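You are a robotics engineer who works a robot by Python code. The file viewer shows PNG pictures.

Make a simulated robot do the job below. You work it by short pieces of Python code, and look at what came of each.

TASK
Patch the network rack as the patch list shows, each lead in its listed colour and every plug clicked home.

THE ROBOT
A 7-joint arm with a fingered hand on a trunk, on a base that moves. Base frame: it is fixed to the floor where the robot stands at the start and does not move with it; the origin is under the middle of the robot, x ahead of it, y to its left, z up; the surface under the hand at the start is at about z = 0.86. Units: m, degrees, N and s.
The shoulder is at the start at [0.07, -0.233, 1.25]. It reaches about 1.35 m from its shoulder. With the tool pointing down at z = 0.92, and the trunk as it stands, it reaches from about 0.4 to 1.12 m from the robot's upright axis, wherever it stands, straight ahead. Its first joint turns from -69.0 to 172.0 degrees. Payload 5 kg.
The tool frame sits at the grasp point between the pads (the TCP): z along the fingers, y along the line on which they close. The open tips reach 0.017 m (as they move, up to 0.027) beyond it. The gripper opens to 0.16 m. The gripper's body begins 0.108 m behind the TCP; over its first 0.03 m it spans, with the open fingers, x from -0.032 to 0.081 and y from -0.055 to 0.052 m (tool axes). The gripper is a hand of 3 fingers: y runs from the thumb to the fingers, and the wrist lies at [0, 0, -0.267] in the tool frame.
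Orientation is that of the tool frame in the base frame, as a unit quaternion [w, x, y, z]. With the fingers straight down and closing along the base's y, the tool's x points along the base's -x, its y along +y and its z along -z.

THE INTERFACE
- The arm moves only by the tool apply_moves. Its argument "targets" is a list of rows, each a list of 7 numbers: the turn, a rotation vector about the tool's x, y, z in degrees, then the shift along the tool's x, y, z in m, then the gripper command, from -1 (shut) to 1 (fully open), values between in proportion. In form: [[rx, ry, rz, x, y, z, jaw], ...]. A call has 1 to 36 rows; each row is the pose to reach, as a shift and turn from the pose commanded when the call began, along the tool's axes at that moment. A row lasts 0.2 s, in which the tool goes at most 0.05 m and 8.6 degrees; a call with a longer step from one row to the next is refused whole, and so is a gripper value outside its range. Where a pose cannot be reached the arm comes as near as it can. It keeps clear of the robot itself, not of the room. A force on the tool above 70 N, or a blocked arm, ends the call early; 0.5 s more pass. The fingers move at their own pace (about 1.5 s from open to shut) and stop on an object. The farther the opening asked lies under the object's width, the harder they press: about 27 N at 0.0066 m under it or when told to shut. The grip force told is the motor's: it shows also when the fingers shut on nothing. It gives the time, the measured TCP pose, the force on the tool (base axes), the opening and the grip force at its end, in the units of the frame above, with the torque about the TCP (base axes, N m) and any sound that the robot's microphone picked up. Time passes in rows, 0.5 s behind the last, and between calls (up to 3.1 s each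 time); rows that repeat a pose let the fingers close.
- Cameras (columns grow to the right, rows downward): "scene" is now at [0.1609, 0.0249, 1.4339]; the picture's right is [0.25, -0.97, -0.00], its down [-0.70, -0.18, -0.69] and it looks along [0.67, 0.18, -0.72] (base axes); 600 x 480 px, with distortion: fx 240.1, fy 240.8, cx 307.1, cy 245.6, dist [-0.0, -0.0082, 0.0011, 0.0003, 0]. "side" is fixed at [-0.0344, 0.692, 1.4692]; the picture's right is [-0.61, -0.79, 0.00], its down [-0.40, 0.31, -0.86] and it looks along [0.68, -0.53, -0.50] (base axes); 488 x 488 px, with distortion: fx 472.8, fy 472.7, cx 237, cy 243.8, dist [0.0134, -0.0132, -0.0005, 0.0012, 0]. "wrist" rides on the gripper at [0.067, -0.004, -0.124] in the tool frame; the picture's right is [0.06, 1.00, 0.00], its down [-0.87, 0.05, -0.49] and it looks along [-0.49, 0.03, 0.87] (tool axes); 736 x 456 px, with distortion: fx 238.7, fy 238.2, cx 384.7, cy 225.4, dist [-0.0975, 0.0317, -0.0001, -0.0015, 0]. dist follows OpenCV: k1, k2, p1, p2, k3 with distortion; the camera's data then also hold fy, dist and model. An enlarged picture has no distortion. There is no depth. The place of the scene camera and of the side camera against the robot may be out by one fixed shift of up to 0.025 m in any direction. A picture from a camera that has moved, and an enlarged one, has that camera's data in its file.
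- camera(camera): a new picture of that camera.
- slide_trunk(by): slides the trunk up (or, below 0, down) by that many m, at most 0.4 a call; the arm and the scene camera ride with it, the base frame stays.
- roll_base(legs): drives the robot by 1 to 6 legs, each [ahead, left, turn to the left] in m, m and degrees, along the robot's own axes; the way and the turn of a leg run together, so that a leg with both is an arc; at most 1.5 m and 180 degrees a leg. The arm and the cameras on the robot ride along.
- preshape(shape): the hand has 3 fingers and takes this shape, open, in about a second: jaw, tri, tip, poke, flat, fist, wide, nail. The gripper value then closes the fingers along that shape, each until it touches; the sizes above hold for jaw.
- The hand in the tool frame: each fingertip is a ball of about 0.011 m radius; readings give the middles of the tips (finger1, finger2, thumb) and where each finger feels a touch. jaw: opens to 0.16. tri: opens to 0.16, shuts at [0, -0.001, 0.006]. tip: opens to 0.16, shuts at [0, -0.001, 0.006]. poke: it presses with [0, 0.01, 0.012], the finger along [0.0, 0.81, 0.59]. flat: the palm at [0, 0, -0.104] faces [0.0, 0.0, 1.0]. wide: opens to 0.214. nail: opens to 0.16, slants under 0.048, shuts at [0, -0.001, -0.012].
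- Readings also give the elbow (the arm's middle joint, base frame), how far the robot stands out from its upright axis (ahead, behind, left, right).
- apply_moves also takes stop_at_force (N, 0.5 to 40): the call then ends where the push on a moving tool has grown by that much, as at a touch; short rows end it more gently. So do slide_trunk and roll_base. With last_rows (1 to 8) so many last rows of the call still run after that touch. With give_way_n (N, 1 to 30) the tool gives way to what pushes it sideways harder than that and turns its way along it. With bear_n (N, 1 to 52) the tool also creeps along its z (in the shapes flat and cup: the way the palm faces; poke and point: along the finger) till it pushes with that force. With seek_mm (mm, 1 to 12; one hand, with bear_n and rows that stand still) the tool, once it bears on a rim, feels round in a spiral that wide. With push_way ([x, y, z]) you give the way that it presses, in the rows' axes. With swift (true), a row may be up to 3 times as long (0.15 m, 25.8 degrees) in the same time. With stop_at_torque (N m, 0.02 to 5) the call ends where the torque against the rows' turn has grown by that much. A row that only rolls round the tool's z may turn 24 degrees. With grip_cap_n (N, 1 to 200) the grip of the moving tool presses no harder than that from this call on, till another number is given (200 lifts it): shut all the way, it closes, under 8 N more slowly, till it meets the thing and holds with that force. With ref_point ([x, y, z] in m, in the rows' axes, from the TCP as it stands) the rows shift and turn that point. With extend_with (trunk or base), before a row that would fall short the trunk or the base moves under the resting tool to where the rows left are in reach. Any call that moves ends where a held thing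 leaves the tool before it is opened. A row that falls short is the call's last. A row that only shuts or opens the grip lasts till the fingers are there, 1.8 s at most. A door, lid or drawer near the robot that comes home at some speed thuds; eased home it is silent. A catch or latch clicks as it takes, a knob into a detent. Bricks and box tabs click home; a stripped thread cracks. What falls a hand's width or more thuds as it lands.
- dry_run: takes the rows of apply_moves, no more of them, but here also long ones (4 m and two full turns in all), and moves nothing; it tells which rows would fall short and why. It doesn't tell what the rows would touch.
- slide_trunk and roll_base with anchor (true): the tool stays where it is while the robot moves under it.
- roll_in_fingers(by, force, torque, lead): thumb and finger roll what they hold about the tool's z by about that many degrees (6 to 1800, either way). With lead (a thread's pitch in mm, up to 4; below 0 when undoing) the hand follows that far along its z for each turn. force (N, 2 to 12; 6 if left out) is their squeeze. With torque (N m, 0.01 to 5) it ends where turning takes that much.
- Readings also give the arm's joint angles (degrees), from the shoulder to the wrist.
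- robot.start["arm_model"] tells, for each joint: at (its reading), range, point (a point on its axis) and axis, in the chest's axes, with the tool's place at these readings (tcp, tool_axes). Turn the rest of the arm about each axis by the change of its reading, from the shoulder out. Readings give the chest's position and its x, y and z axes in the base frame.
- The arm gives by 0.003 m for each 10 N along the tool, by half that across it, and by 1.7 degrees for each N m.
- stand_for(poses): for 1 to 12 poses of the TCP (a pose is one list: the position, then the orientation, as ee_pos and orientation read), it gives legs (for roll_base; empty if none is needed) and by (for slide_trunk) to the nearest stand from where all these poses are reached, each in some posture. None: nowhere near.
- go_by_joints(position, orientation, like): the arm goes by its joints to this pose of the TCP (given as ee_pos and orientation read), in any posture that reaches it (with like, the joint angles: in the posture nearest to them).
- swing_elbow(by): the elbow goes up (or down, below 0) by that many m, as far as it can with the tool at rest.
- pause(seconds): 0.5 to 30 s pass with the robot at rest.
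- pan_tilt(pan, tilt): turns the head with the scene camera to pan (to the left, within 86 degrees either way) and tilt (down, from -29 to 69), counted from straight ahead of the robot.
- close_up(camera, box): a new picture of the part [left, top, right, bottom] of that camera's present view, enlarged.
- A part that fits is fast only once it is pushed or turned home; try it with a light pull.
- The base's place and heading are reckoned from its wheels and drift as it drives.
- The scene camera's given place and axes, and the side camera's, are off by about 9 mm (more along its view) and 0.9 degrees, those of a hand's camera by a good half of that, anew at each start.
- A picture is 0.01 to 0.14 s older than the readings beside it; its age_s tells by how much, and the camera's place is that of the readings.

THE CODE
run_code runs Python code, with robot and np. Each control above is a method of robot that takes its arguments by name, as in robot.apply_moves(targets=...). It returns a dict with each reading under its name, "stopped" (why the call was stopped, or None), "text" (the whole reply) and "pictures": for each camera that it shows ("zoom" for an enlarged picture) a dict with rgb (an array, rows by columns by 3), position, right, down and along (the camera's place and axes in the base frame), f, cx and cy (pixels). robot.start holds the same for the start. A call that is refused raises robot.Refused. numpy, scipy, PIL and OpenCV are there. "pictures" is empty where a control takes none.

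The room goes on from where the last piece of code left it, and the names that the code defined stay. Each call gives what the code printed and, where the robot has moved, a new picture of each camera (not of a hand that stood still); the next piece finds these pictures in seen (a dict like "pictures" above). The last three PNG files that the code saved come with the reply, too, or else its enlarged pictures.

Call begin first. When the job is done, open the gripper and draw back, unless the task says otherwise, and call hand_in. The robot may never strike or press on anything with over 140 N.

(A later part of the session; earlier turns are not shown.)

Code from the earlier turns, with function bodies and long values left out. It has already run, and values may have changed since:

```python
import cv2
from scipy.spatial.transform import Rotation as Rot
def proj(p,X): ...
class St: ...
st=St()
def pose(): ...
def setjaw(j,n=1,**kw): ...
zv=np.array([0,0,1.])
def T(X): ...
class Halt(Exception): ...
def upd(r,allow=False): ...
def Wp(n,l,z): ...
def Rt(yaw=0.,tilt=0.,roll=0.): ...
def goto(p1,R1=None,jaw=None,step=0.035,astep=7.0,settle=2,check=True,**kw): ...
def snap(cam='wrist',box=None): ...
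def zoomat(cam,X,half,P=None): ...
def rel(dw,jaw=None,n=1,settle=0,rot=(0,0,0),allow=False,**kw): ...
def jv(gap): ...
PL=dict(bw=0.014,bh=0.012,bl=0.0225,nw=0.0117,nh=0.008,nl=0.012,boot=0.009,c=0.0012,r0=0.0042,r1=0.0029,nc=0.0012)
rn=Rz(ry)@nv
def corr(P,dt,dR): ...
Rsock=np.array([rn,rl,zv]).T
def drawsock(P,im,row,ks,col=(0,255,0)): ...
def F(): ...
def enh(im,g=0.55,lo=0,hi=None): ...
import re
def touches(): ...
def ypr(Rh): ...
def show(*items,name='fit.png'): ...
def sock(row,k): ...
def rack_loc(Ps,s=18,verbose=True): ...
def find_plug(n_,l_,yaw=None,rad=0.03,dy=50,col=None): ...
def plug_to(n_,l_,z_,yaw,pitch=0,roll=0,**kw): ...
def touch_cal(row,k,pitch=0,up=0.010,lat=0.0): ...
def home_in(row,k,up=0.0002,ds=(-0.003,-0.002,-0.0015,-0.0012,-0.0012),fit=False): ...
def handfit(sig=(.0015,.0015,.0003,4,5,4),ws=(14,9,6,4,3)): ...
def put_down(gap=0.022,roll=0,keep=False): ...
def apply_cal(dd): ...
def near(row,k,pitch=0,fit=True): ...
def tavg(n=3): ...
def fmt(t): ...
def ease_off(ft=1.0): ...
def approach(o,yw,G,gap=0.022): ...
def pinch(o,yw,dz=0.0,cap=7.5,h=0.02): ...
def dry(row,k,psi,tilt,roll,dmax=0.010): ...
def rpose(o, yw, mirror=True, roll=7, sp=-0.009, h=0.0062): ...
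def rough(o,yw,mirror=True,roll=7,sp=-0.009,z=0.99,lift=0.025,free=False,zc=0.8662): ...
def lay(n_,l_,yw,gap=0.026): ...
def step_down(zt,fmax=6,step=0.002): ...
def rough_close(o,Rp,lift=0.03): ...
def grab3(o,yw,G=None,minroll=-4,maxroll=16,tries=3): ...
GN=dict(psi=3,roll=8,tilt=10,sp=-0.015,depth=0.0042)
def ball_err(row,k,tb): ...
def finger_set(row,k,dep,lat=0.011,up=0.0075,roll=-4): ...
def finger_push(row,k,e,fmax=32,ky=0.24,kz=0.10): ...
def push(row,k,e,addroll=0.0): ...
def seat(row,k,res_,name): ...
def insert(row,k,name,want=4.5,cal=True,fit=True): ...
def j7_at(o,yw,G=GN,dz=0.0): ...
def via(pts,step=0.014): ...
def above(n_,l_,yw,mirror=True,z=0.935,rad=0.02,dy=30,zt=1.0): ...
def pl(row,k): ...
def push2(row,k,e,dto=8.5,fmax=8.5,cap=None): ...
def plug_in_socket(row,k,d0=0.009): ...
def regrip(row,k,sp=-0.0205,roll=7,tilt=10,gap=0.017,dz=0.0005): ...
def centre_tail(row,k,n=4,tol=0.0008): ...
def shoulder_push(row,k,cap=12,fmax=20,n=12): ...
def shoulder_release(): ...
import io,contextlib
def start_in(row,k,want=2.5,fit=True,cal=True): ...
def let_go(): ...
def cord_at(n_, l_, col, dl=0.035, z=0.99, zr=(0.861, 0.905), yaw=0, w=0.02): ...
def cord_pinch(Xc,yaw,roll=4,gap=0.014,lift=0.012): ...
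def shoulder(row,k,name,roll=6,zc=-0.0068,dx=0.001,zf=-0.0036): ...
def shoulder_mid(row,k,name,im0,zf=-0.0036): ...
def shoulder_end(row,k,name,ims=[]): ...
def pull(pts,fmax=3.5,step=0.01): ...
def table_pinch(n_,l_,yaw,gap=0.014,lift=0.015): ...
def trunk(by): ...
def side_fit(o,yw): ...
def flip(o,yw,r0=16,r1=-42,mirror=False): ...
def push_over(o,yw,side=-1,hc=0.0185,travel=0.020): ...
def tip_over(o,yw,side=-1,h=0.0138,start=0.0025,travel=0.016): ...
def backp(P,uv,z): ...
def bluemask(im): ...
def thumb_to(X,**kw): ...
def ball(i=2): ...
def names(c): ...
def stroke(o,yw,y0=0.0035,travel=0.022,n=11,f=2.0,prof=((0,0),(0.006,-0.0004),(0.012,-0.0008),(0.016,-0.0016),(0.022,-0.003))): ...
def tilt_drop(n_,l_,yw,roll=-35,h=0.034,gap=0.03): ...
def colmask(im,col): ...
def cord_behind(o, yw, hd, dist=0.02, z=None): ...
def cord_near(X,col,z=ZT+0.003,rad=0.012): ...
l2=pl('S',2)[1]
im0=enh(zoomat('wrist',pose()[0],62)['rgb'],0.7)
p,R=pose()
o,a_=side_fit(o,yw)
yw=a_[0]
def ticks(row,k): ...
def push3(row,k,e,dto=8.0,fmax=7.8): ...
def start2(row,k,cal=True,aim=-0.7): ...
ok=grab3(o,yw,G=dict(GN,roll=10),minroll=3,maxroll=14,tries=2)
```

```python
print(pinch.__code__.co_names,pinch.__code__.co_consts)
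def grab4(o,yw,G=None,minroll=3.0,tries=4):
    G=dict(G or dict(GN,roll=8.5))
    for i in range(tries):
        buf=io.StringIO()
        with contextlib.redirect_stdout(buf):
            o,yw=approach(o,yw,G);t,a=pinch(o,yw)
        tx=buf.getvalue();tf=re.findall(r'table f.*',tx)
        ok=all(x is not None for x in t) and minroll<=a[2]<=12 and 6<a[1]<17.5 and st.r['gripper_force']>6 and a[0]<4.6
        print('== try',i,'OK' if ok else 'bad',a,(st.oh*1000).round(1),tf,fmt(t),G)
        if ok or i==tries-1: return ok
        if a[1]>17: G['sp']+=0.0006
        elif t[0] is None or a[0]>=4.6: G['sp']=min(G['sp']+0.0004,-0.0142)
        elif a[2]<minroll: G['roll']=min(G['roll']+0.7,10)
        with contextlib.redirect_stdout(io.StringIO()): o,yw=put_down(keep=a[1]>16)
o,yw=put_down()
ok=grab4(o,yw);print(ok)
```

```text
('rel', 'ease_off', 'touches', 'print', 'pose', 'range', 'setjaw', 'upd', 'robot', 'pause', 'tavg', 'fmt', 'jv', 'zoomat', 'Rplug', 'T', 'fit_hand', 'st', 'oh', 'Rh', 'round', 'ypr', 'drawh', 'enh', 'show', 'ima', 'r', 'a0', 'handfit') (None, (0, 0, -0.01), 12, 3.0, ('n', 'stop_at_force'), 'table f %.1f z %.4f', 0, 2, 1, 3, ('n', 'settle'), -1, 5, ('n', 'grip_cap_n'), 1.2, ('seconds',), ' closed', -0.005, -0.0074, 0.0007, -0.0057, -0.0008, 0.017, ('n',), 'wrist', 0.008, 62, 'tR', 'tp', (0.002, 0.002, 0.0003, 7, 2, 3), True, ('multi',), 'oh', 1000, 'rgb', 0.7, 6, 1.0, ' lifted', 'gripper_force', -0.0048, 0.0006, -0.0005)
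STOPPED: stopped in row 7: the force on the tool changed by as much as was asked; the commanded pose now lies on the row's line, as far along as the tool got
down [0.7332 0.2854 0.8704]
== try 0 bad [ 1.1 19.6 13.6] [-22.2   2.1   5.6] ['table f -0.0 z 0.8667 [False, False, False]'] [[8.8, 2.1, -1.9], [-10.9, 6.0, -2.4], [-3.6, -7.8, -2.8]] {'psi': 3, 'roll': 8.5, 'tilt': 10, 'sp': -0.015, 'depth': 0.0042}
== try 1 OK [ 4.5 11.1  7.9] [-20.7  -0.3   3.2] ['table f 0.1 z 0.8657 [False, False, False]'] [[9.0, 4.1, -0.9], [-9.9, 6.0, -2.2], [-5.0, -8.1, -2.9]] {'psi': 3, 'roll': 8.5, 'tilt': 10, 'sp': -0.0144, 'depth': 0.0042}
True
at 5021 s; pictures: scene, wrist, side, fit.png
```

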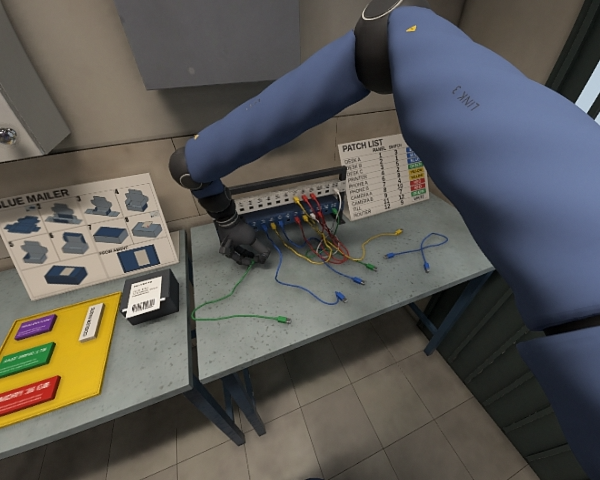

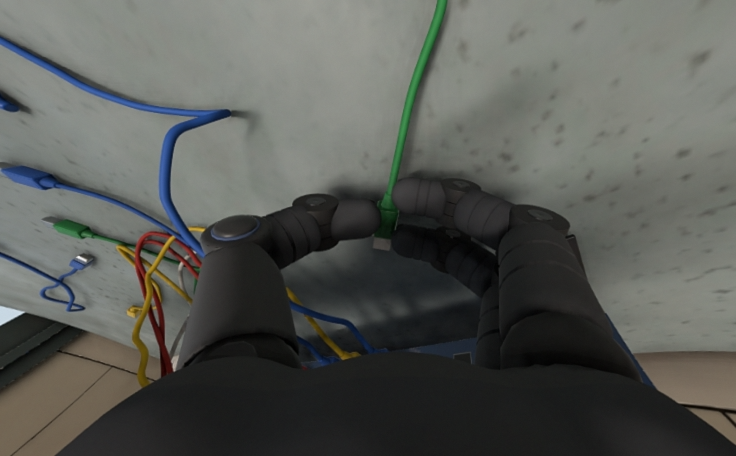

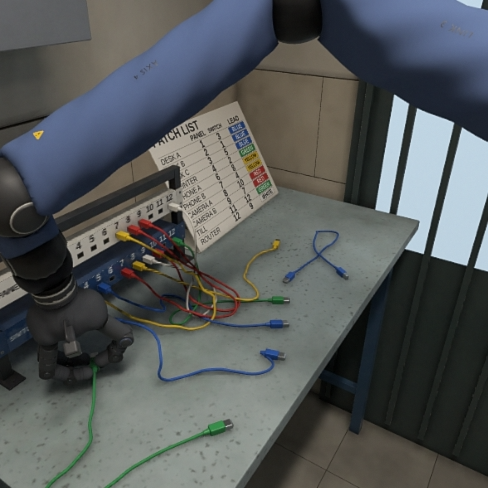

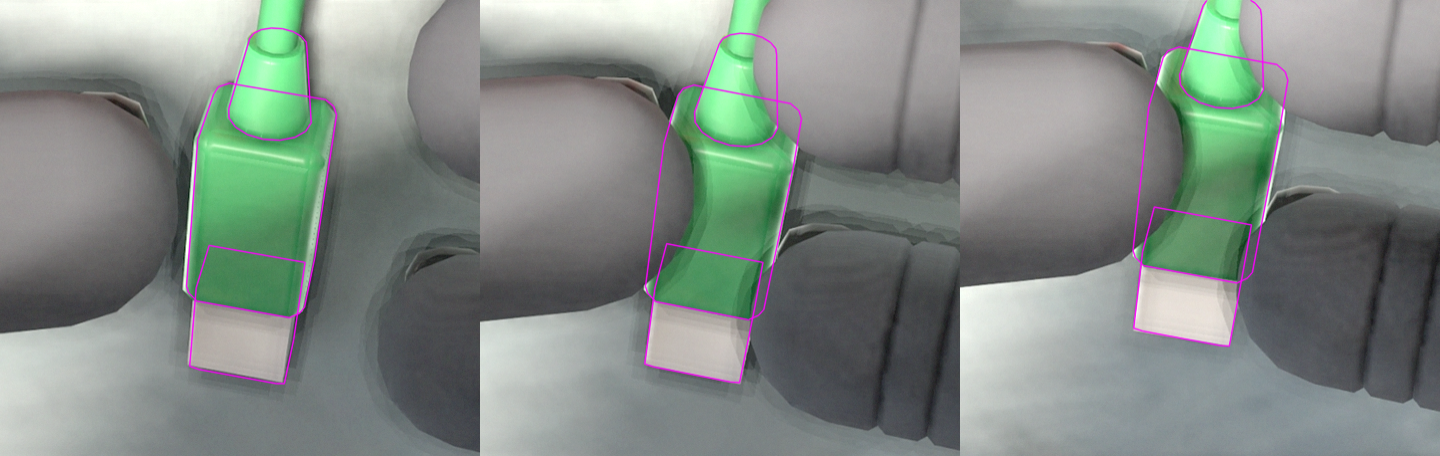

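```python
def push3(row,k,e,dto=8.0,fmax=7.8):
    log=[];d0=e[0]*1000;cum=0;f=np.zeros(3);why='far';t0=touches()
    for i in range(14):
        rel(Rsock@[0.0011,np.clip(f[1]*0.00012,-.0003,.0003),np.clip(f[2]*0.00012,-.0003,.0003)],n=2,settle=2,**(dict(grip_cap_n=8) if i==0 else {}));cum+=1.1;f=F();d=d0+cum+0.2*f[0];t=touches();log.append('%.1f:%s'%(d,f.tolist()))
        if any(x is None for x in t[1:]) or (t[0] is not None and t[0][1]<-0.001): why='slip';break
        if f[0]<-fmax: why='force';break
        if d>dto: break
    print(' '.join(log),fmt(touches()),why);return why
plug_to(0.75,0.285,0.955,-12,step=0.015,settle=0,stop_at_force=5)
plug_to(0.772,l2,0.955,0,step=0.012,settle=0,stop_at_force=5)
plug_to(0.776,l2,0.944,0,step=0.008,settle=2,stop_at_force=5);upd(robot.pause(seconds=0.6));print(F())
print(start2('S',2))
```

```text
[ 0.1  0.  -0.3]
in hand d mm [-0.1  0.2  0.2] ypr [-0.5  0.2 -1.3] rms 0.54 score 100 sd [0.2 0.  0.3 0.1 0.3 0.8]
oh [-20.6  -0.2   3.2] psi,tilt,roll [ 4.8 11.   6.6] 7.7 [[-30.0, 2.1, -1.9], [-12.2, 6.1, 1.6], [-15.6, -8.6, 3.7]]
e [-2.3 -0.1 -0.3] [ 0.6  0.7 -0.3] [ 4.  10.5  6.3] [[9.2, 4.4, -1.6], [-8.7, 5.6, -1.8], [-4.4, -8.0, -3.2]]
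-1.3:[-0.4, -0.3, -0.6] -0.1:[-0.1, 0.3, -0.1] 1.1:[0.3, -0.1, -0.4] 2.0:[-0.4, -0.1, -0.3] 2.9:[-1.8, -0.4, 0.6] 4.0:[-1.7, 0.4, 0.2] 5.1:[-1.5, 0.3, -0.1] 6.0:[-2.8, 0.4, 0.1] 7.2:[-2.3, 0.7, 0.3] 8.3:[-2.2, 1.3, 0.0] [None, [-9.3, 6.0, -0.6], [-5.9, -6.5, -0.6]] far
far
at 5060 s; pictures: scene, wrist, side, fit.png
```

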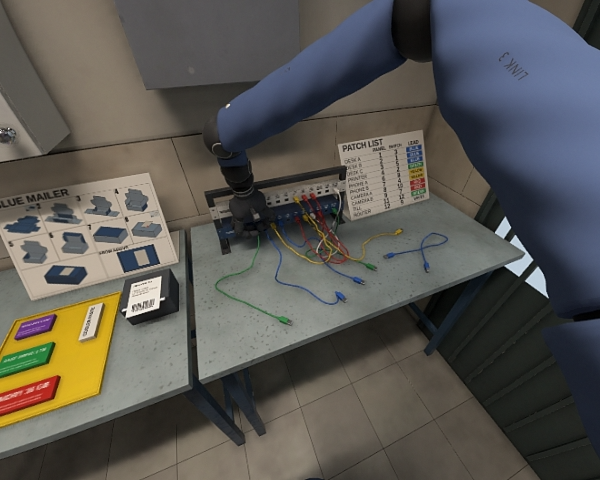

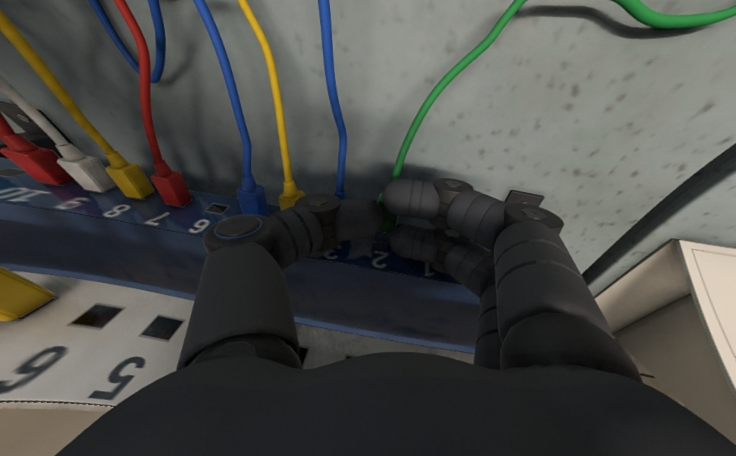

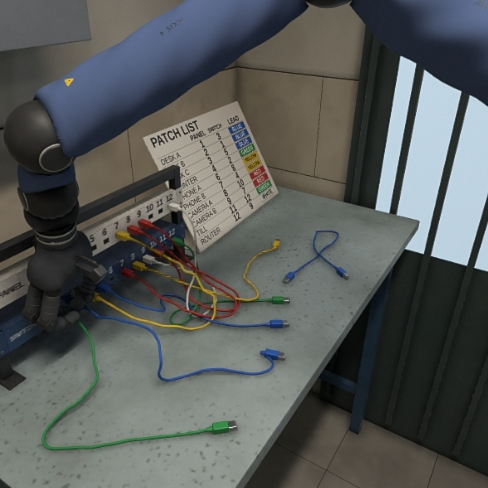

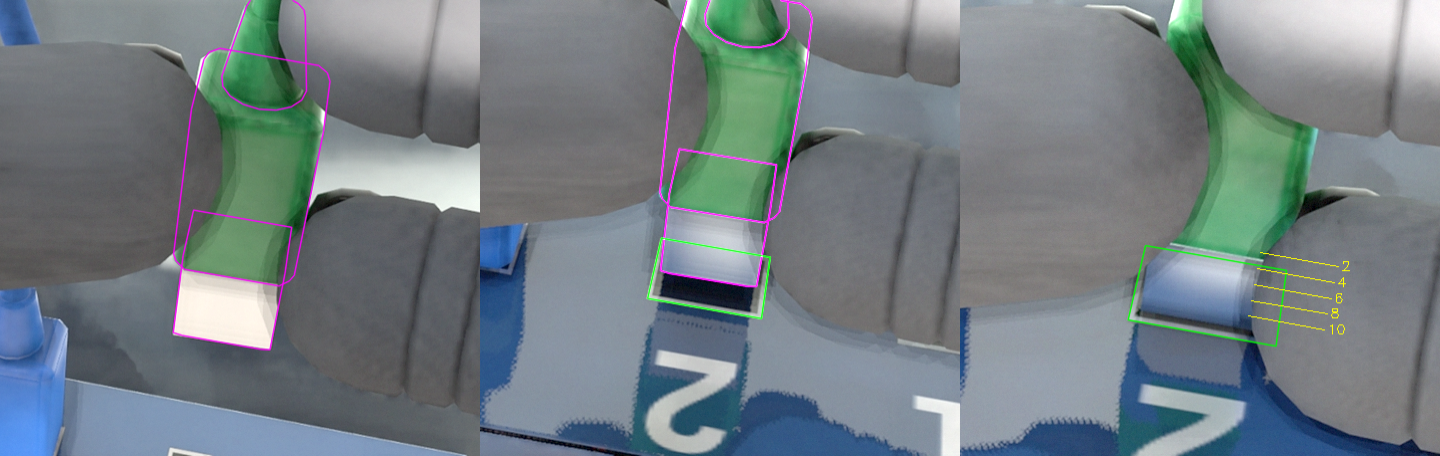

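```python
def back_out(n_,l_,hy):
    rel(Rsock@[-0.016,0,-0.001],n=10,settle=2,allow=True);print(F(),fmt(touches()))
    p,R=pose();c=T(p)
    goto(Wp(n_+0.017,l_,min(c[2],0.925)),R,step=0.012,settle=0,stop_at_force=5)
    goto(Wp(n_-0.013,l_+0.008,0.885),Rt(hy,10,6),step=0.008,settle=0,stop_at_force=4)
    goto(Wp(n_,l_,0.874),Rt(hy,4,4),step=0.006,settle=2,stop_at_force=3);print(fmt(touches()))
    rel([0,0,-0.010],n=10,stop_at_force=2.2);setjaw(jv(0.016),n=2);upd(robot.pause(seconds=0.6));setjaw(jv(0.026),n=1);rel([0,0,0.03],n=5,settle=1);upd(robot.pause(seconds=0.6))
    o,yw=find_plug(n_+0.004,l_,hy-5,rad=0.02,dy=30);o,a=side_fit(o,yw);print(T(o),a);return o,a[0]
o,yw=back_out(0.718,0.292,-28)
```

```text
[-0.4 -0.1 -0.2] [None, [-10.0, 6.0, -1.4], [-6.3, -7.6, -0.7]]
[None, [-9.0, 6.5, -0.8], [-6.4, -7.4, -1.4]]
STOPPED: stopped in row 7: the force on the tool changed by as much as was asked; the commanded pose now lies on the row's line, as far along as the tool got
found [0.7322 0.2836 0.866 ] -39 0.60
171 [0.7331 0.2832 0.864 ] [-38.    0.4   1. ] 0.65
146 [0.7327 0.2835 0.8657] [-38.4   9.1  82.6] 0.64
145 [0.7328 0.2834 0.8656] [-38.4  10.1  82.5] 0.64
[0.732  0.2838 0.8662] [-38.0021   0.3812   0.9732]
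at 5077 s; pictures: scene, wrist, side, fit.png
```

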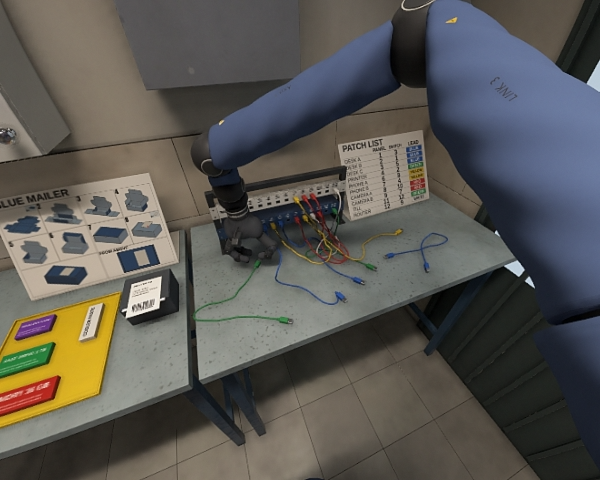

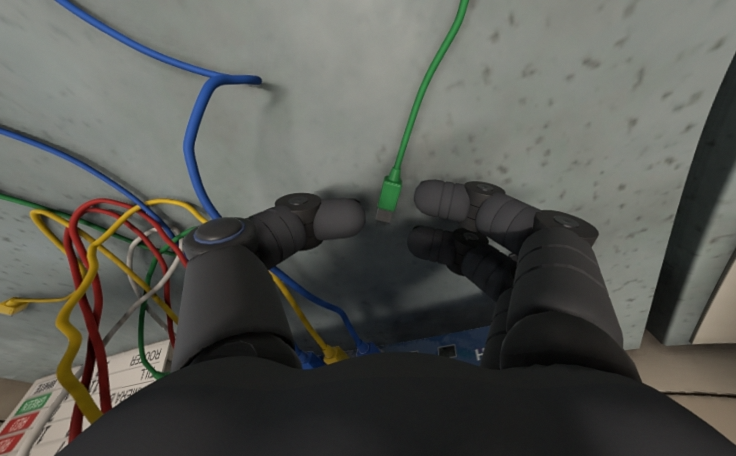

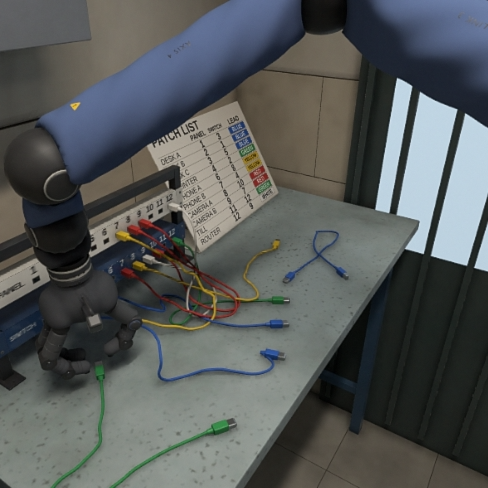

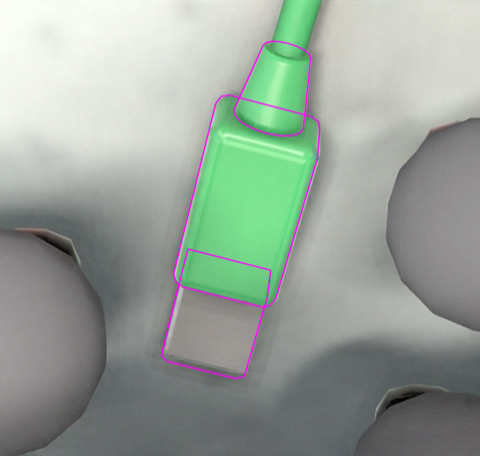

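```python
def tmean(n=4):
    L=[]
    for i in range(n):
        upd(robot.pause(seconds=0.5));L.append(touches())
    return [None if sum(x[j] is not None for x in L)<n-1 else np.mean([x[j] for x in L if x[j] is not None],axis=0) for j in range(3)]
def grab4(o,yw,G=None,minroll=0.0,tries=4):
    G=dict(G or GN)
    for i in range(tries):
        buf=io.StringIO()
        with contextlib.redirect_stdout(buf):
            o,yw=approach(o,yw,G);t,a=pinch(o,yw)
        tx=buf.getvalue();cl=re.findall(r' closed.*',tx);t=tmean(3)
        ok=all(x is not None for x in t) and minroll<=a[2]<=12 and 6<a[1]<17.5 and st.r['gripper_force']>6 and a[0]<4.6 and t[2][2]<-0.0054
        print('== try',i,'OK' if ok else 'bad',a,(st.oh*1000).round(1),len(cl),cl[-1],'->',fmt(t),G)
        if ok or i==tries-1: return ok
        if a[1]>17: G['sp']+=0.0006
        elif t[2] is not None and t[2][2]>-0.0054: G['roll']=max(G['roll']-0.7,6)
        elif a[2]<minroll: G['roll']=min(G['roll']+0.7,10)
        with contextlib.redirect_stdout(io.StringIO()): o,yw=put_down(keep=a[1]>16)
ok=grab4(o,yw);print(ok)
```

```text
== try 0 bad [ 6.1 13.   1.4] [-21.7  -3.1   2.7] 1  closed [[9.0, 3.3, -2.7], [-9.8, 4.2, -2.8], [-1.1, -9.0, -7.0]] -> [[9.0, 2.9, -2.2], [-10.3, 4.9, -2.5], [-2.6, -8.9, -5.3]] {'psi': 3, 'roll': 8, 'tilt': 10, 'sp': -0.015, 'depth': 0.0042}
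== try 1 bad [ 5.  14.6  5.5] [-21.1  -1.    3. ] 2  closed [[9.4, 2.7, -2.0], [-12.5, 6.4, -3.8], [1.1, -8.0, -7.2]] -> [[9.1, 3.5, -1.0], [-10.2, 6.1, -3.4], [-2.1, -8.0, -6.2]] {'psi': 3, 'roll': 7.3, 'tilt': 10, 'sp': -0.015, 'depth': 0.0042}
== try 2 bad [ 1.7 15.  -1.9] [-21.1  -1.    3. ] 3  closed [[11.9, 2.6, -3.1], [-12.7, 4.9, -4.9], [0.6, -8.9, -7.9]] -> [[9.4, 2.2, -2.3], [-9.5, 6.1, -2.2], [-1.9, -8.1, -5.7]] {'psi': 3, 'roll': 7.3, 'tilt': 10, 'sp': -0.015, 'depth': 0.0042}
== try 3 bad [ 6.4 13.3  1.9] [-22.5  -1.4   4.1] 2  closed [[8.7, 3.9, -1.7], [-10.6, 6.0, -3.6], [0.1, -7.4, -7.1]] -> [[9.4, 4.1, -2.2], [-9.9, 6.2, -1.9], [-3.9, -6.7, -3.9]] {'psi': 3, 'roll': 8.0, 'tilt': 10, 'sp': -0.015, 'depth': 0.0042}
False
at 5215 s; pictures: scene, wrist, side, fit.png
```

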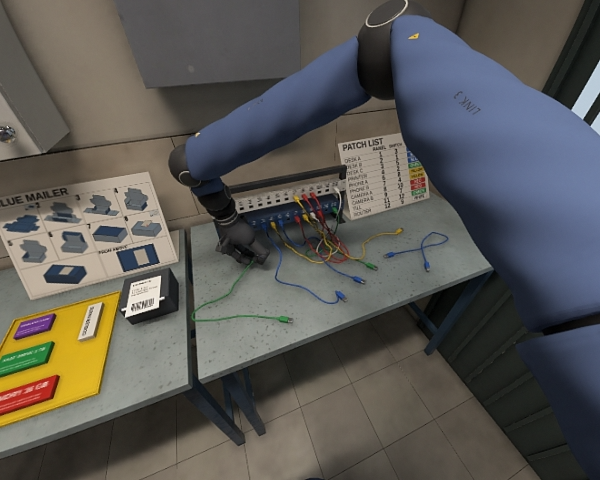

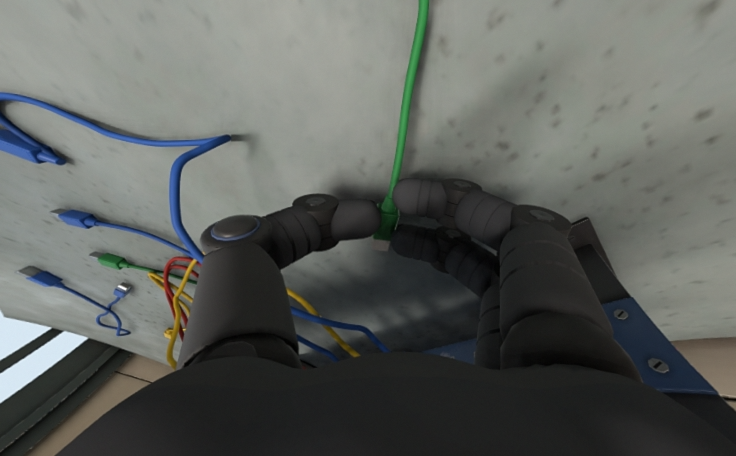

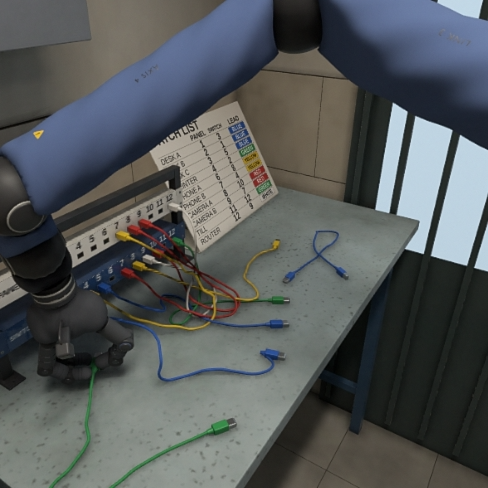

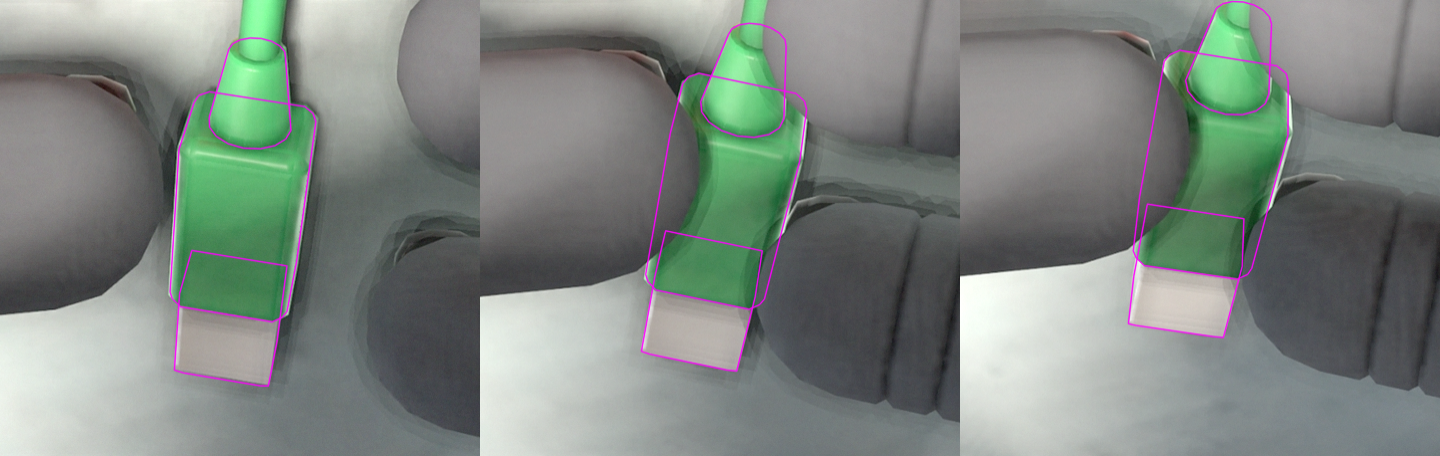

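```python
def grab4(o,yw,G=None,minroll=-1.0,tries=4,psimax=5.2,tz=-0.0055):
    G=dict(G or dict(GN,roll=7.3))
    for i in range(tries):
        buf=io.StringIO()
        with contextlib.redirect_stdout(buf):
            o,yw=approach(o,yw,G);t,a=pinch(o,yw)
        tx=buf.getvalue();cl=re.findall(r' closed.*',tx);t=tmean(3)
        ok=all(x is not None for x in t) and minroll<=a[2]<=12 and 6<a[1]<17.5 and st.r['gripper_force']>6 and a[0]<psimax and t[2][2]<tz
        print('== try',i,'OK' if ok else 'bad',a,(st.oh*1000).round(1),len(cl),cl[-1],'->',fmt(t),G['sp'])
        if ok or i==tries-1: return ok
        if a[1]>17: G['sp']+=0.0006
        with contextlib.redirect_stdout(io.StringIO()): o,yw=put_down(keep=a[1]>16)
def to_port(row,k,l_via=None):
    l_=pl(row,k)[1];z=0.944 if row=='S' else 1.030
    plug_to(0.75,l_+0.024 if l_via is None else l_via,z+0.011,-10,step=0.015,settle=0,stop_at_force=5)
    plug_to(0.772,l_,z+0.011,0,step=0.012,settle=0,stop_at_force=5)
    plug_to(0.776,l_,z,0,step=0.008,settle=2,stop_at_force=5);upd(robot.pause(seconds=0.6))
o,yw=put_down()
ok=grab4(o,yw);print(ok)
if ok: to_port('S',2);print(start2('S',2))
```

```text
STOPPED: stopped in row 8: the force on the tool changed by as much as was asked; the commanded pose now lies on the row's line, as far along as the tool got
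down [0.7329 0.2822 0.8654]
== try 0 bad [ 5.3 13.3  5.8] [-21.   -1.4   3.8] 1  closed [[8.9, 3.1, -1.9], [-9.9, 5.0, -3.1], [1.0, -7.9, -7.1]] -> [[8.6, 3.1, -1.2], [-10.2, 5.1, -2.2], [-3.0, -7.9, -3.8]] -0.015
== try 1 bad [ 5.3 15.8  6.6] [-21.   -0.3   3.3] 3  closed [[9.2, 3.7, -2.2], [-10.5, 6.1, -2.9], [0.1, -8.5, -6.9]] -> [[9.1, 3.9, -1.9], [-9.1, 6.2, -2.2], [-3.0, -6.7, -4.9]] -0.015
== try 2 bad [ 5.6 16.1  2.7] [-22.1  -0.4   3.6] 3  closed [[8.9, 4.0, -2.0], [-12.1, 7.2, -5.6], [-0.4, -6.8, -8.4]] -> [[9.0, 4.5, -1.8], [-9.7, 7.2, -3.3], [-2.9, -6.1, -4.8]] -0.015
== try 3 bad [ 5.6 14.2  4.2] [-21.2  -0.5   2.9] 2  closed [[9.2, 4.1, -2.5], [-11.3, 6.1, -3.9], [-0.2, -6.9, -8.1]] -> [[9.4, 3.8, -2.2], [-10.3, 7.0, -2.8], [-3.2, -7.1, -5.0]] -0.015
False
at 5356 s; pictures: scene, wrist, side, fit.png
```

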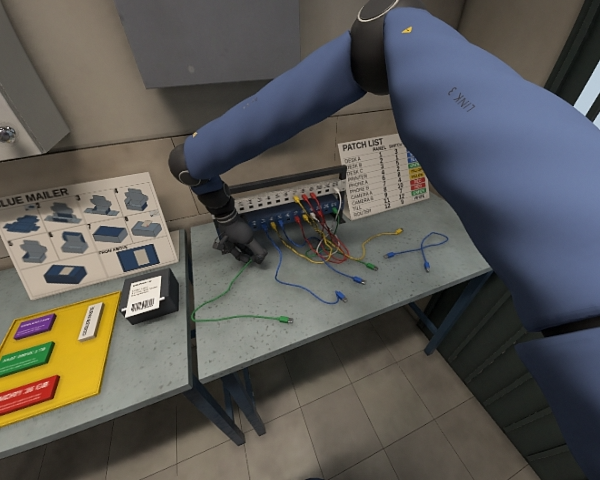

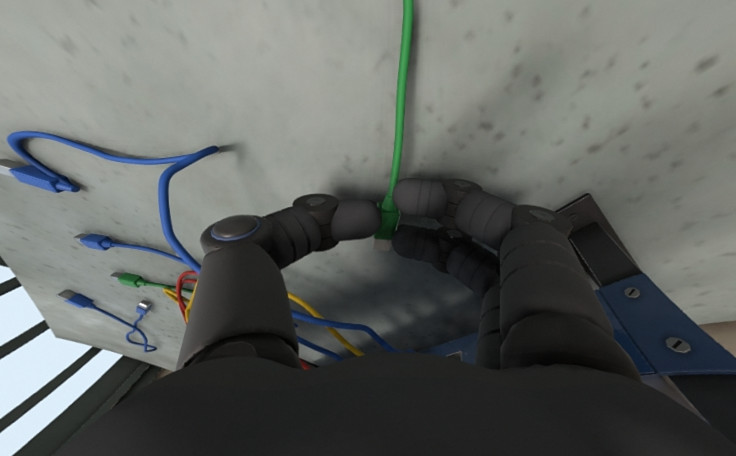

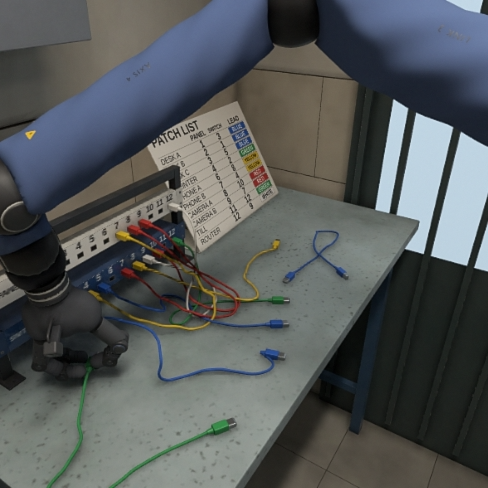

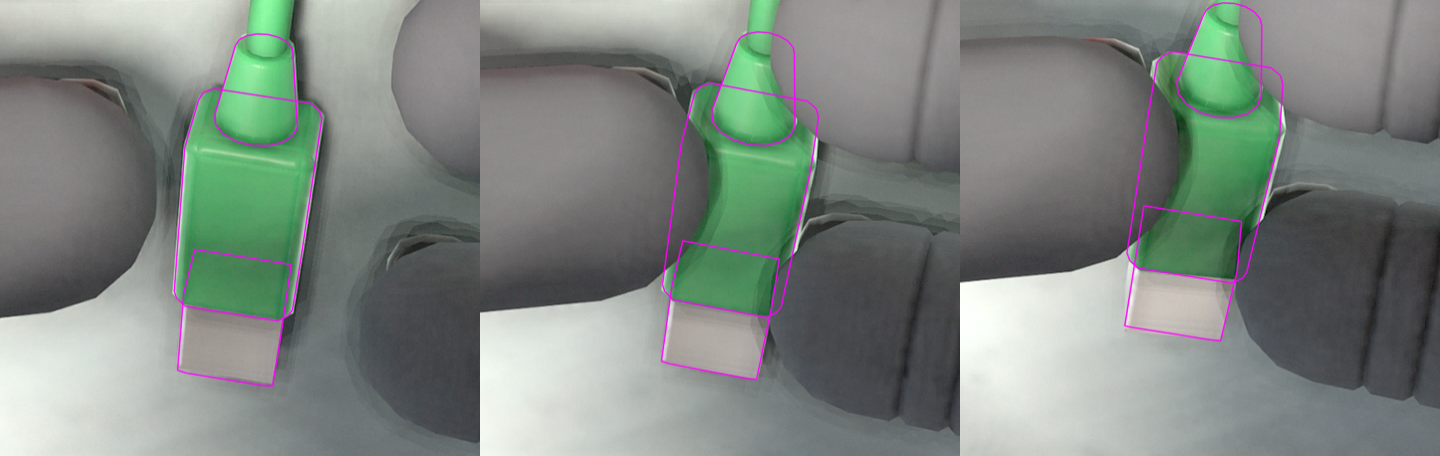

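```python
o,yw=put_down()
ok=grab4(o,yw,G=dict(GN,tilt=7,roll=6.5,psi=2),tries=3);print(ok)
if ok: to_port('S',2);print(start2('S',2))
```

```text
STOPPED: stopped in row 8: the force on the tool changed by as much as was asked; the commanded pose now lies on the row's line, as far along as the tool got
down [0.7405 0.283  0.8678]
== try 0 bad [6.  2.  4.4] [-21.2  -1.1   1.2] 2  closed [[9.0, 3.9, -2.3], [-11.1, 6.3, -3.9], [-0.8, -7.3, -5.8]] -> [None, [-10.0, 6.4, -2.4], [-6.3, -6.9, -1.4]] -0.015
== try 1 bad [4.3 4.  5.7] [-22.4  -0.4   1.7] 3  closed [[9.0, 4.0, -2.0], [-10.0, 6.4, -3.3], [-3.7, -7.9, -4.0]] -> [None, [-10.1, 6.3, -2.1], [-7.1, -7.5, -2.4]] -0.015
== try 2 bad [-0.4  6.7  3.9] [-23.    1.2   2.3] 3  closed [[9.1, 2.9, -1.9], [-11.8, 5.3, -2.9], [-1.0, -8.0, -5.8]] -> [None, [-9.6, 7.2, -1.0], [-6.0, -6.9, -1.3]] -0.015
False
at 5473 s; pictures: scene, wrist, side, fit.png
```

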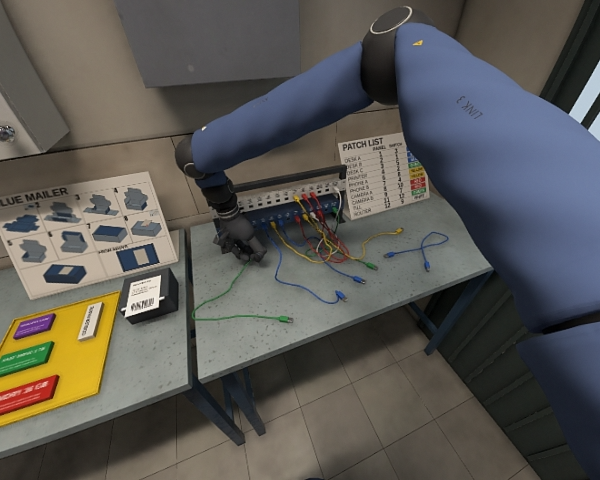

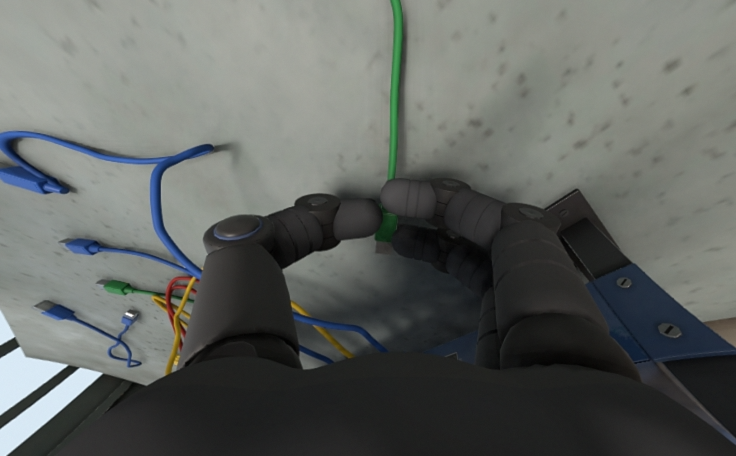

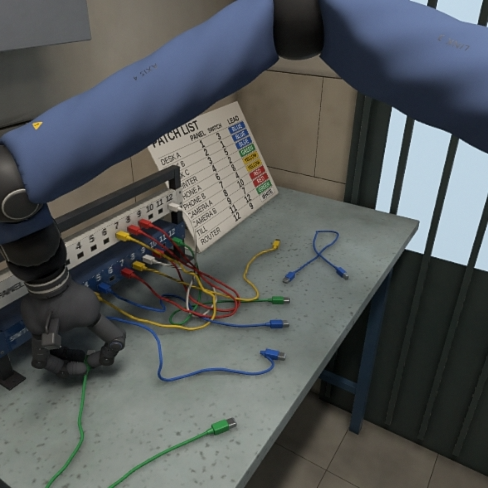

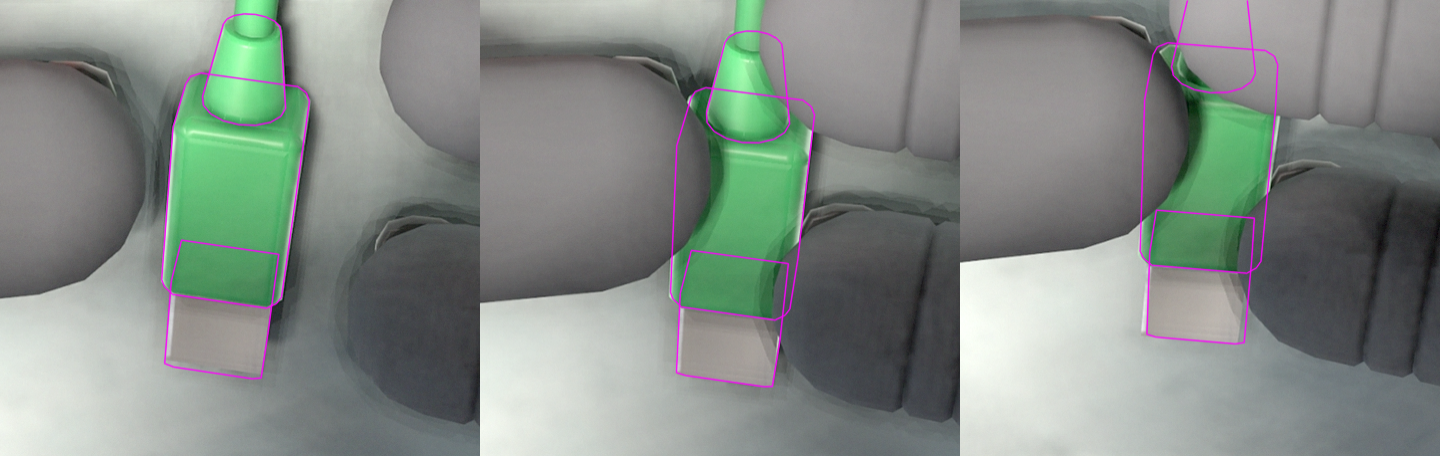

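```python
o,yw=put_down()
ok=grab4(o,yw,G=dict(GN,tilt=12.5,roll=7,psi=2),tries=3);print(ok)
if ok: to_port('S',2);print(start2('S',2))
```

```text
STOPPED: stopped in row 6: the force on the tool changed by as much as was asked; the commanded pose now lies on the row's line, as far along as the tool got
down [0.7481 0.2861 0.869 ]
== try 0 bad [ 6.7 16.4  6.2] [-20.1  -0.9   3.2] 3  closed [[8.8, 4.0, -3.1], [-10.1, 6.1, -2.5], [1.0, -7.1, -7.1]] -> [[9.0, 3.8, -1.8], [-9.2, 6.0, -2.3], [-3.3, -7.0, -4.9]] -0.015
== try 1 bad [ 1.5 14.8 -2.6] [-21.7   1.1   4.2] 3  closed [[8.8, 3.6, -3.1], [-13.9, 8.3, -5.7], [1.1, -6.4, -7.7]] -> [[8.8, 3.7, -2.3], [-11.9, 7.8, -2.6], [-2.0, -6.0, -5.0]] -0.015
== try 2 bad [ 1.8 15.4  2.5] [-23.4   1.    4.9] 3  closed [None, [-11.2, 6.7, -2.8], [-2.7, -6.7, -5.3]] -> [None, [-9.2, 7.2, -1.2], [-5.0, -7.3, -2.9]] -0.015
False
at 5600 s; pictures: scene, wrist, side, fit.png
```

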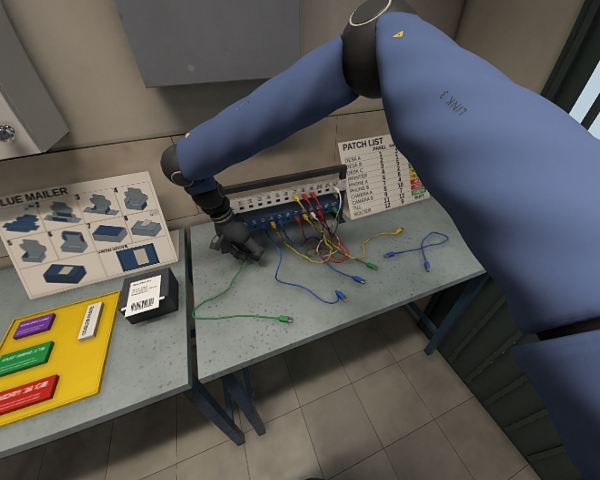

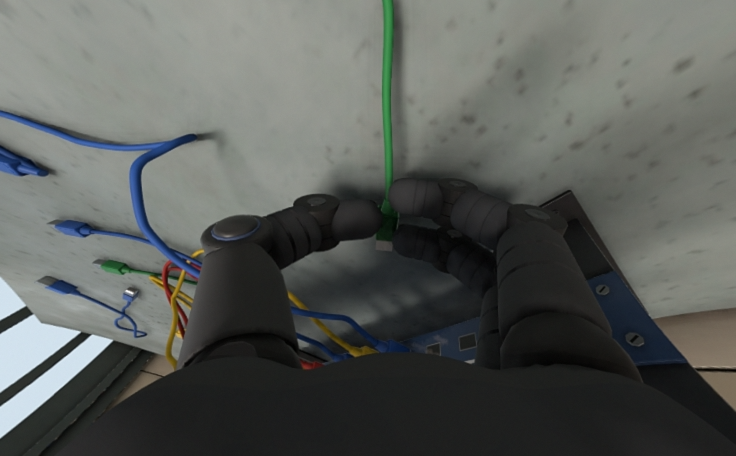

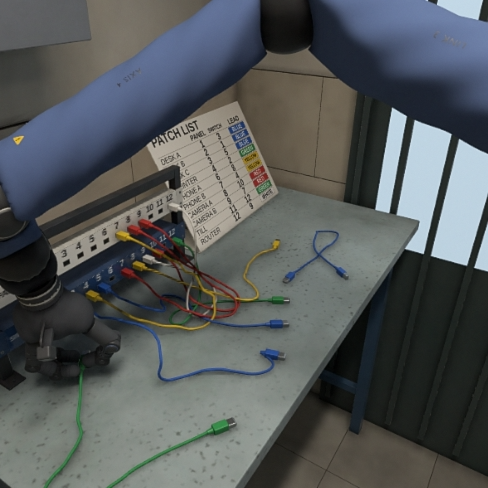

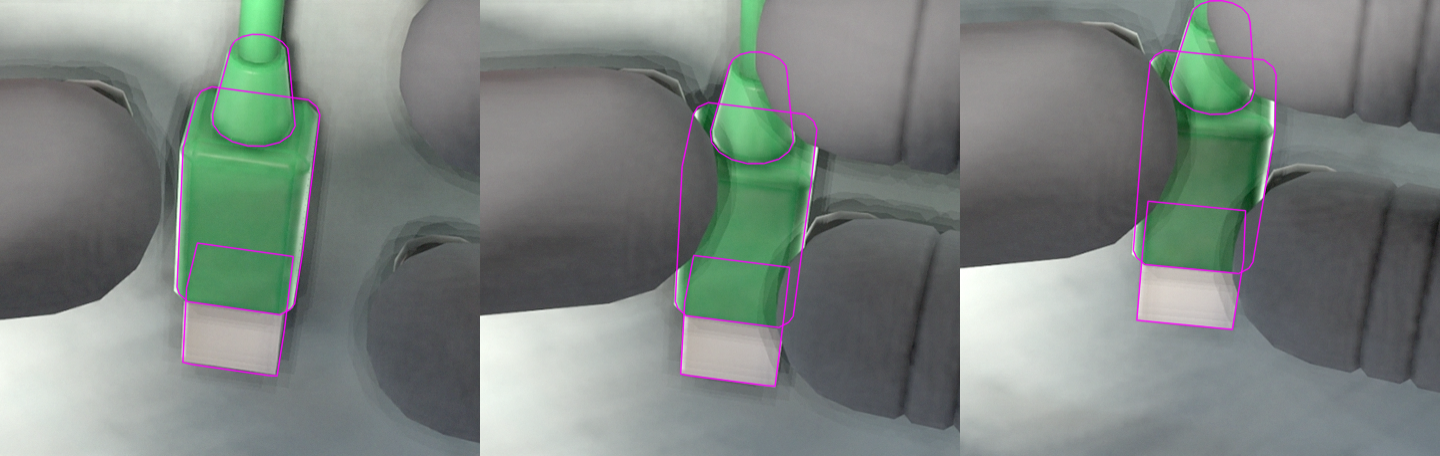

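```python
plug_to(0.715,0.30,0.88,-40,step=0.008,settle=0,stop_at_force=4)
o,yw=lay(0.728,0.288,-40,gap=0.024)
ok=grab4(o,yw,G=dict(GN,tilt=10,roll=4,psi=2),tries=3,minroll=-1.5);print(ok)
if ok: to_port('S',2);print(start2('S',2))
```

```text
STOPPED: stopped in row 7: the force on the tool changed by as much as was asked; the commanded pose now lies on the row's line, as far along as the tool got
laid [0.7279 0.2872 0.8681]
== try 0 bad [-1.7 12.5 -7. ] [-23.4  -0.1   3. ] 3  closed [[9.1, 0.7, -0.9], [-15.4, 7.5, -5.4], [-1.0, -7.7, -8.6]] -> [[8.7, 1.4, -0.2], [-20.6, 7.0, -1.8], [-1.3, -7.4, -5.2]] -0.015
== try 1 bad [6.7 2.8 5. ] [-22.5  -1.1   1.5] 3  closed [[8.6, 5.0, -2.8], [-10.4, 7.0, -1.8], [-1.2, -7.1, -5.8]] -> [None, [-9.3, 6.8, -1.7], [-6.8, -6.8, -1.0]] -0.015
== try 2 bad [ 0.6 15.4 -2.2] [-22.9  -0.3   3.6] 2  closed [[9.1, 2.2, -1.8], [-13.2, 6.7, -5.1], [-1.2, -8.1, -7.1]] -> [[8.9, 3.2, -2.2], [-9.0, 6.7, -1.7], [-3.5, -6.9, -7.3]] -0.015
False
at 5724 s; pictures: scene, wrist, side, fit.png
```

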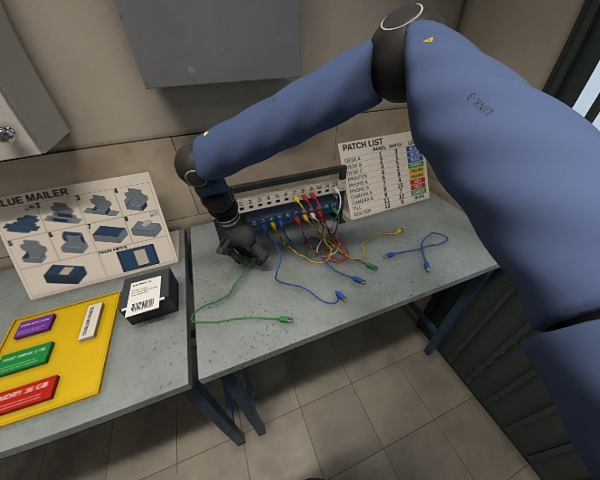

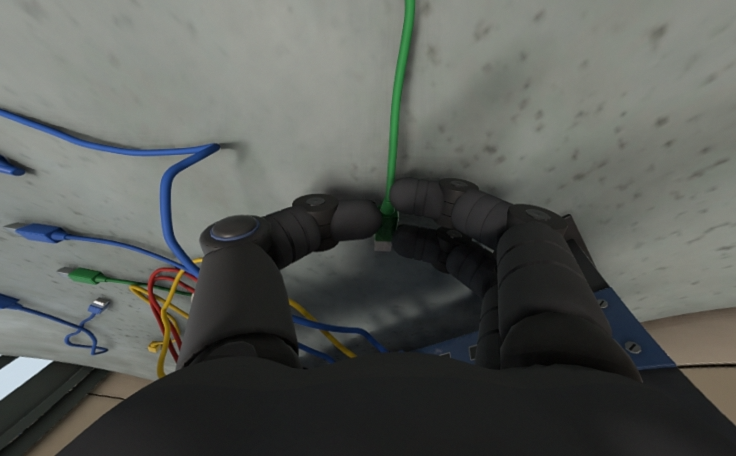

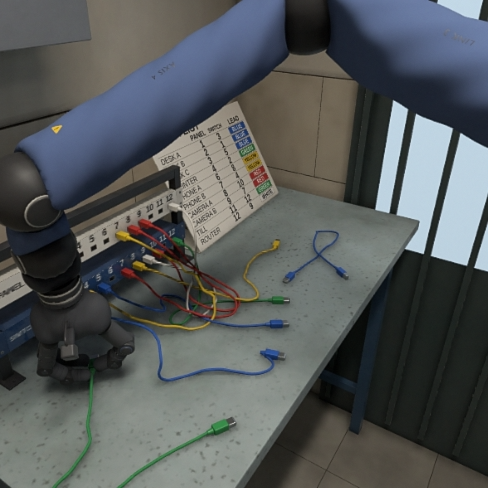

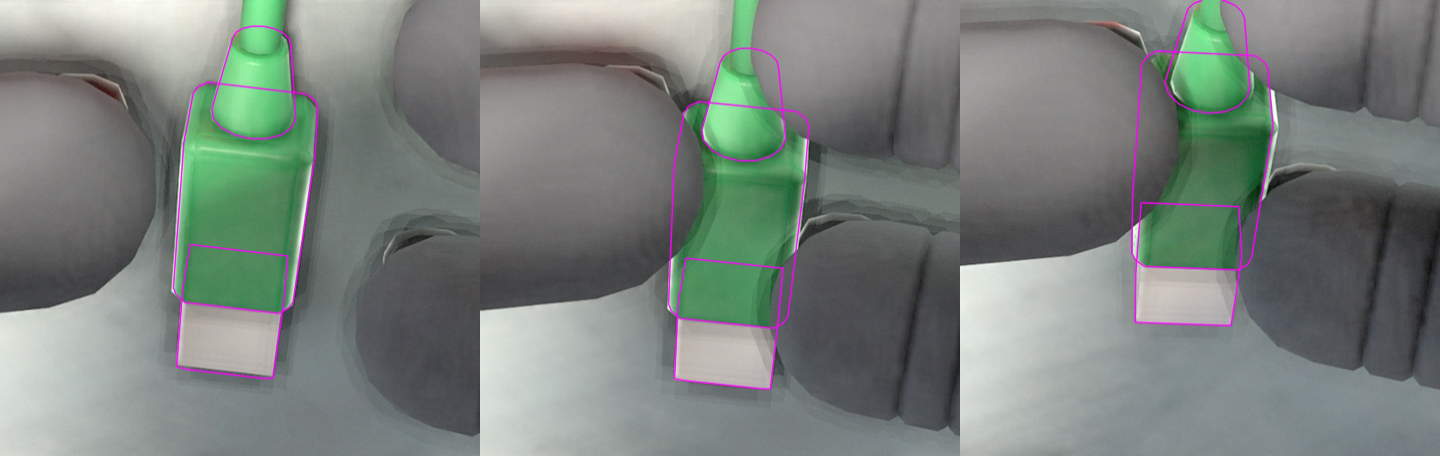

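```python
def start2(row,k,cal=True,aim=-0.7,minroll=-6):
    im0=handfit();a=ypr(st.Rh);show(im0)
    if touches()[0] is None or a[1]<5 or a[2]<minroll: raise Halt('pinch has changed')
    with contextlib.redirect_stdout(io.StringIO()):
        if cal: apply_cal(touch_cal(row,k,0,up=0.0,lat=0.0154) if row=='P' else touch_cal(row,k,0,up=0.010))
        e=near(row,k,fit=True)
    print('e',(e*1000).round(1),st.a.round(1),ypr(st.Rh),fmt(touches()))
    if abs(st.a[0])>1.2 or abs(st.a[2]-aim)>1.0:
        p,R=pose();tip=p+R@(st.oh+st.Rh[:,0]*PL['nl']);dR=Rot.from_rotvec(np.radians(Rsock@[aim-st.a[2],0,-st.a[0]])).as_matrix()
        goto(tip-rn*0.001+dR@(p-tip),dR@R,settle=3);upd(robot.pause(seconds=0.5))
        with contextlib.redirect_stdout(io.StringIO()): e=home_in(row,k,ds=(-0.002,-0.0015,-0.0015),fit=False)
        print('e',(e*1000).round(1),st.a.round(1))
    im1=st.im2;show(im0,im1)
    if abs(e[1])>0.0011 or abs(e[2])>0.0012 or abs(st.a).max()>3.8: raise Halt('not centred')
    why=push3(row,k,e);show(im0,im1,ticks(row,k));return why
to_port('S',2);print(start2('S',2,aim=-2))
```

```text
in hand d mm [-0.3  0.5  0.3] ypr [-1.  -0.6 -0.5] rms 0.76 score 106 sd [0.2 0.  0.3 0.1 0.4 0.6]
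oh [-23.   -0.1   3.8] psi,tilt,roll [ 1.5 16.  -2.7] 5.1 [[-32.0, 2.4, -3.2], [-15.1, 6.6, 2.0], [-21.6, -7.5, 3.6]]
e [-1.9  0.4  0.2] [ 0.7 -0.4 -2. ] [ 0.4 16.5 -4.9] [[9.9, 3.2, -1.8], [-10.0, 7.1, -1.2], [-3.1, -7.0, -5.1]]
-0.9:[-0.3, -0.4, -0.2] 0.3:[0.2, 0.2, -0.2] 1.3:[-0.3, -0.7, -0.5] 2.2:[-1.6, -0.7, -0.4] 3.2:[-2.2, -0.5, -0.1] 3.9:[-4.0, -0.6, 0.3] 5.1:[-3.4, -1.3, -1.0] 5.8:[-5.4, -1.5, -0.2] 6.7:[-6.5, -2.0, 0.9] 7.4:[-8.6, -0.6, 0.1] [[9.1, 3.1, -1.6], [-9.5, 6.6, -0.9], [-4.6, -8.2, -5.1]] force
force
at 5763 s; pictures: scene, wrist, side, fit.png
```

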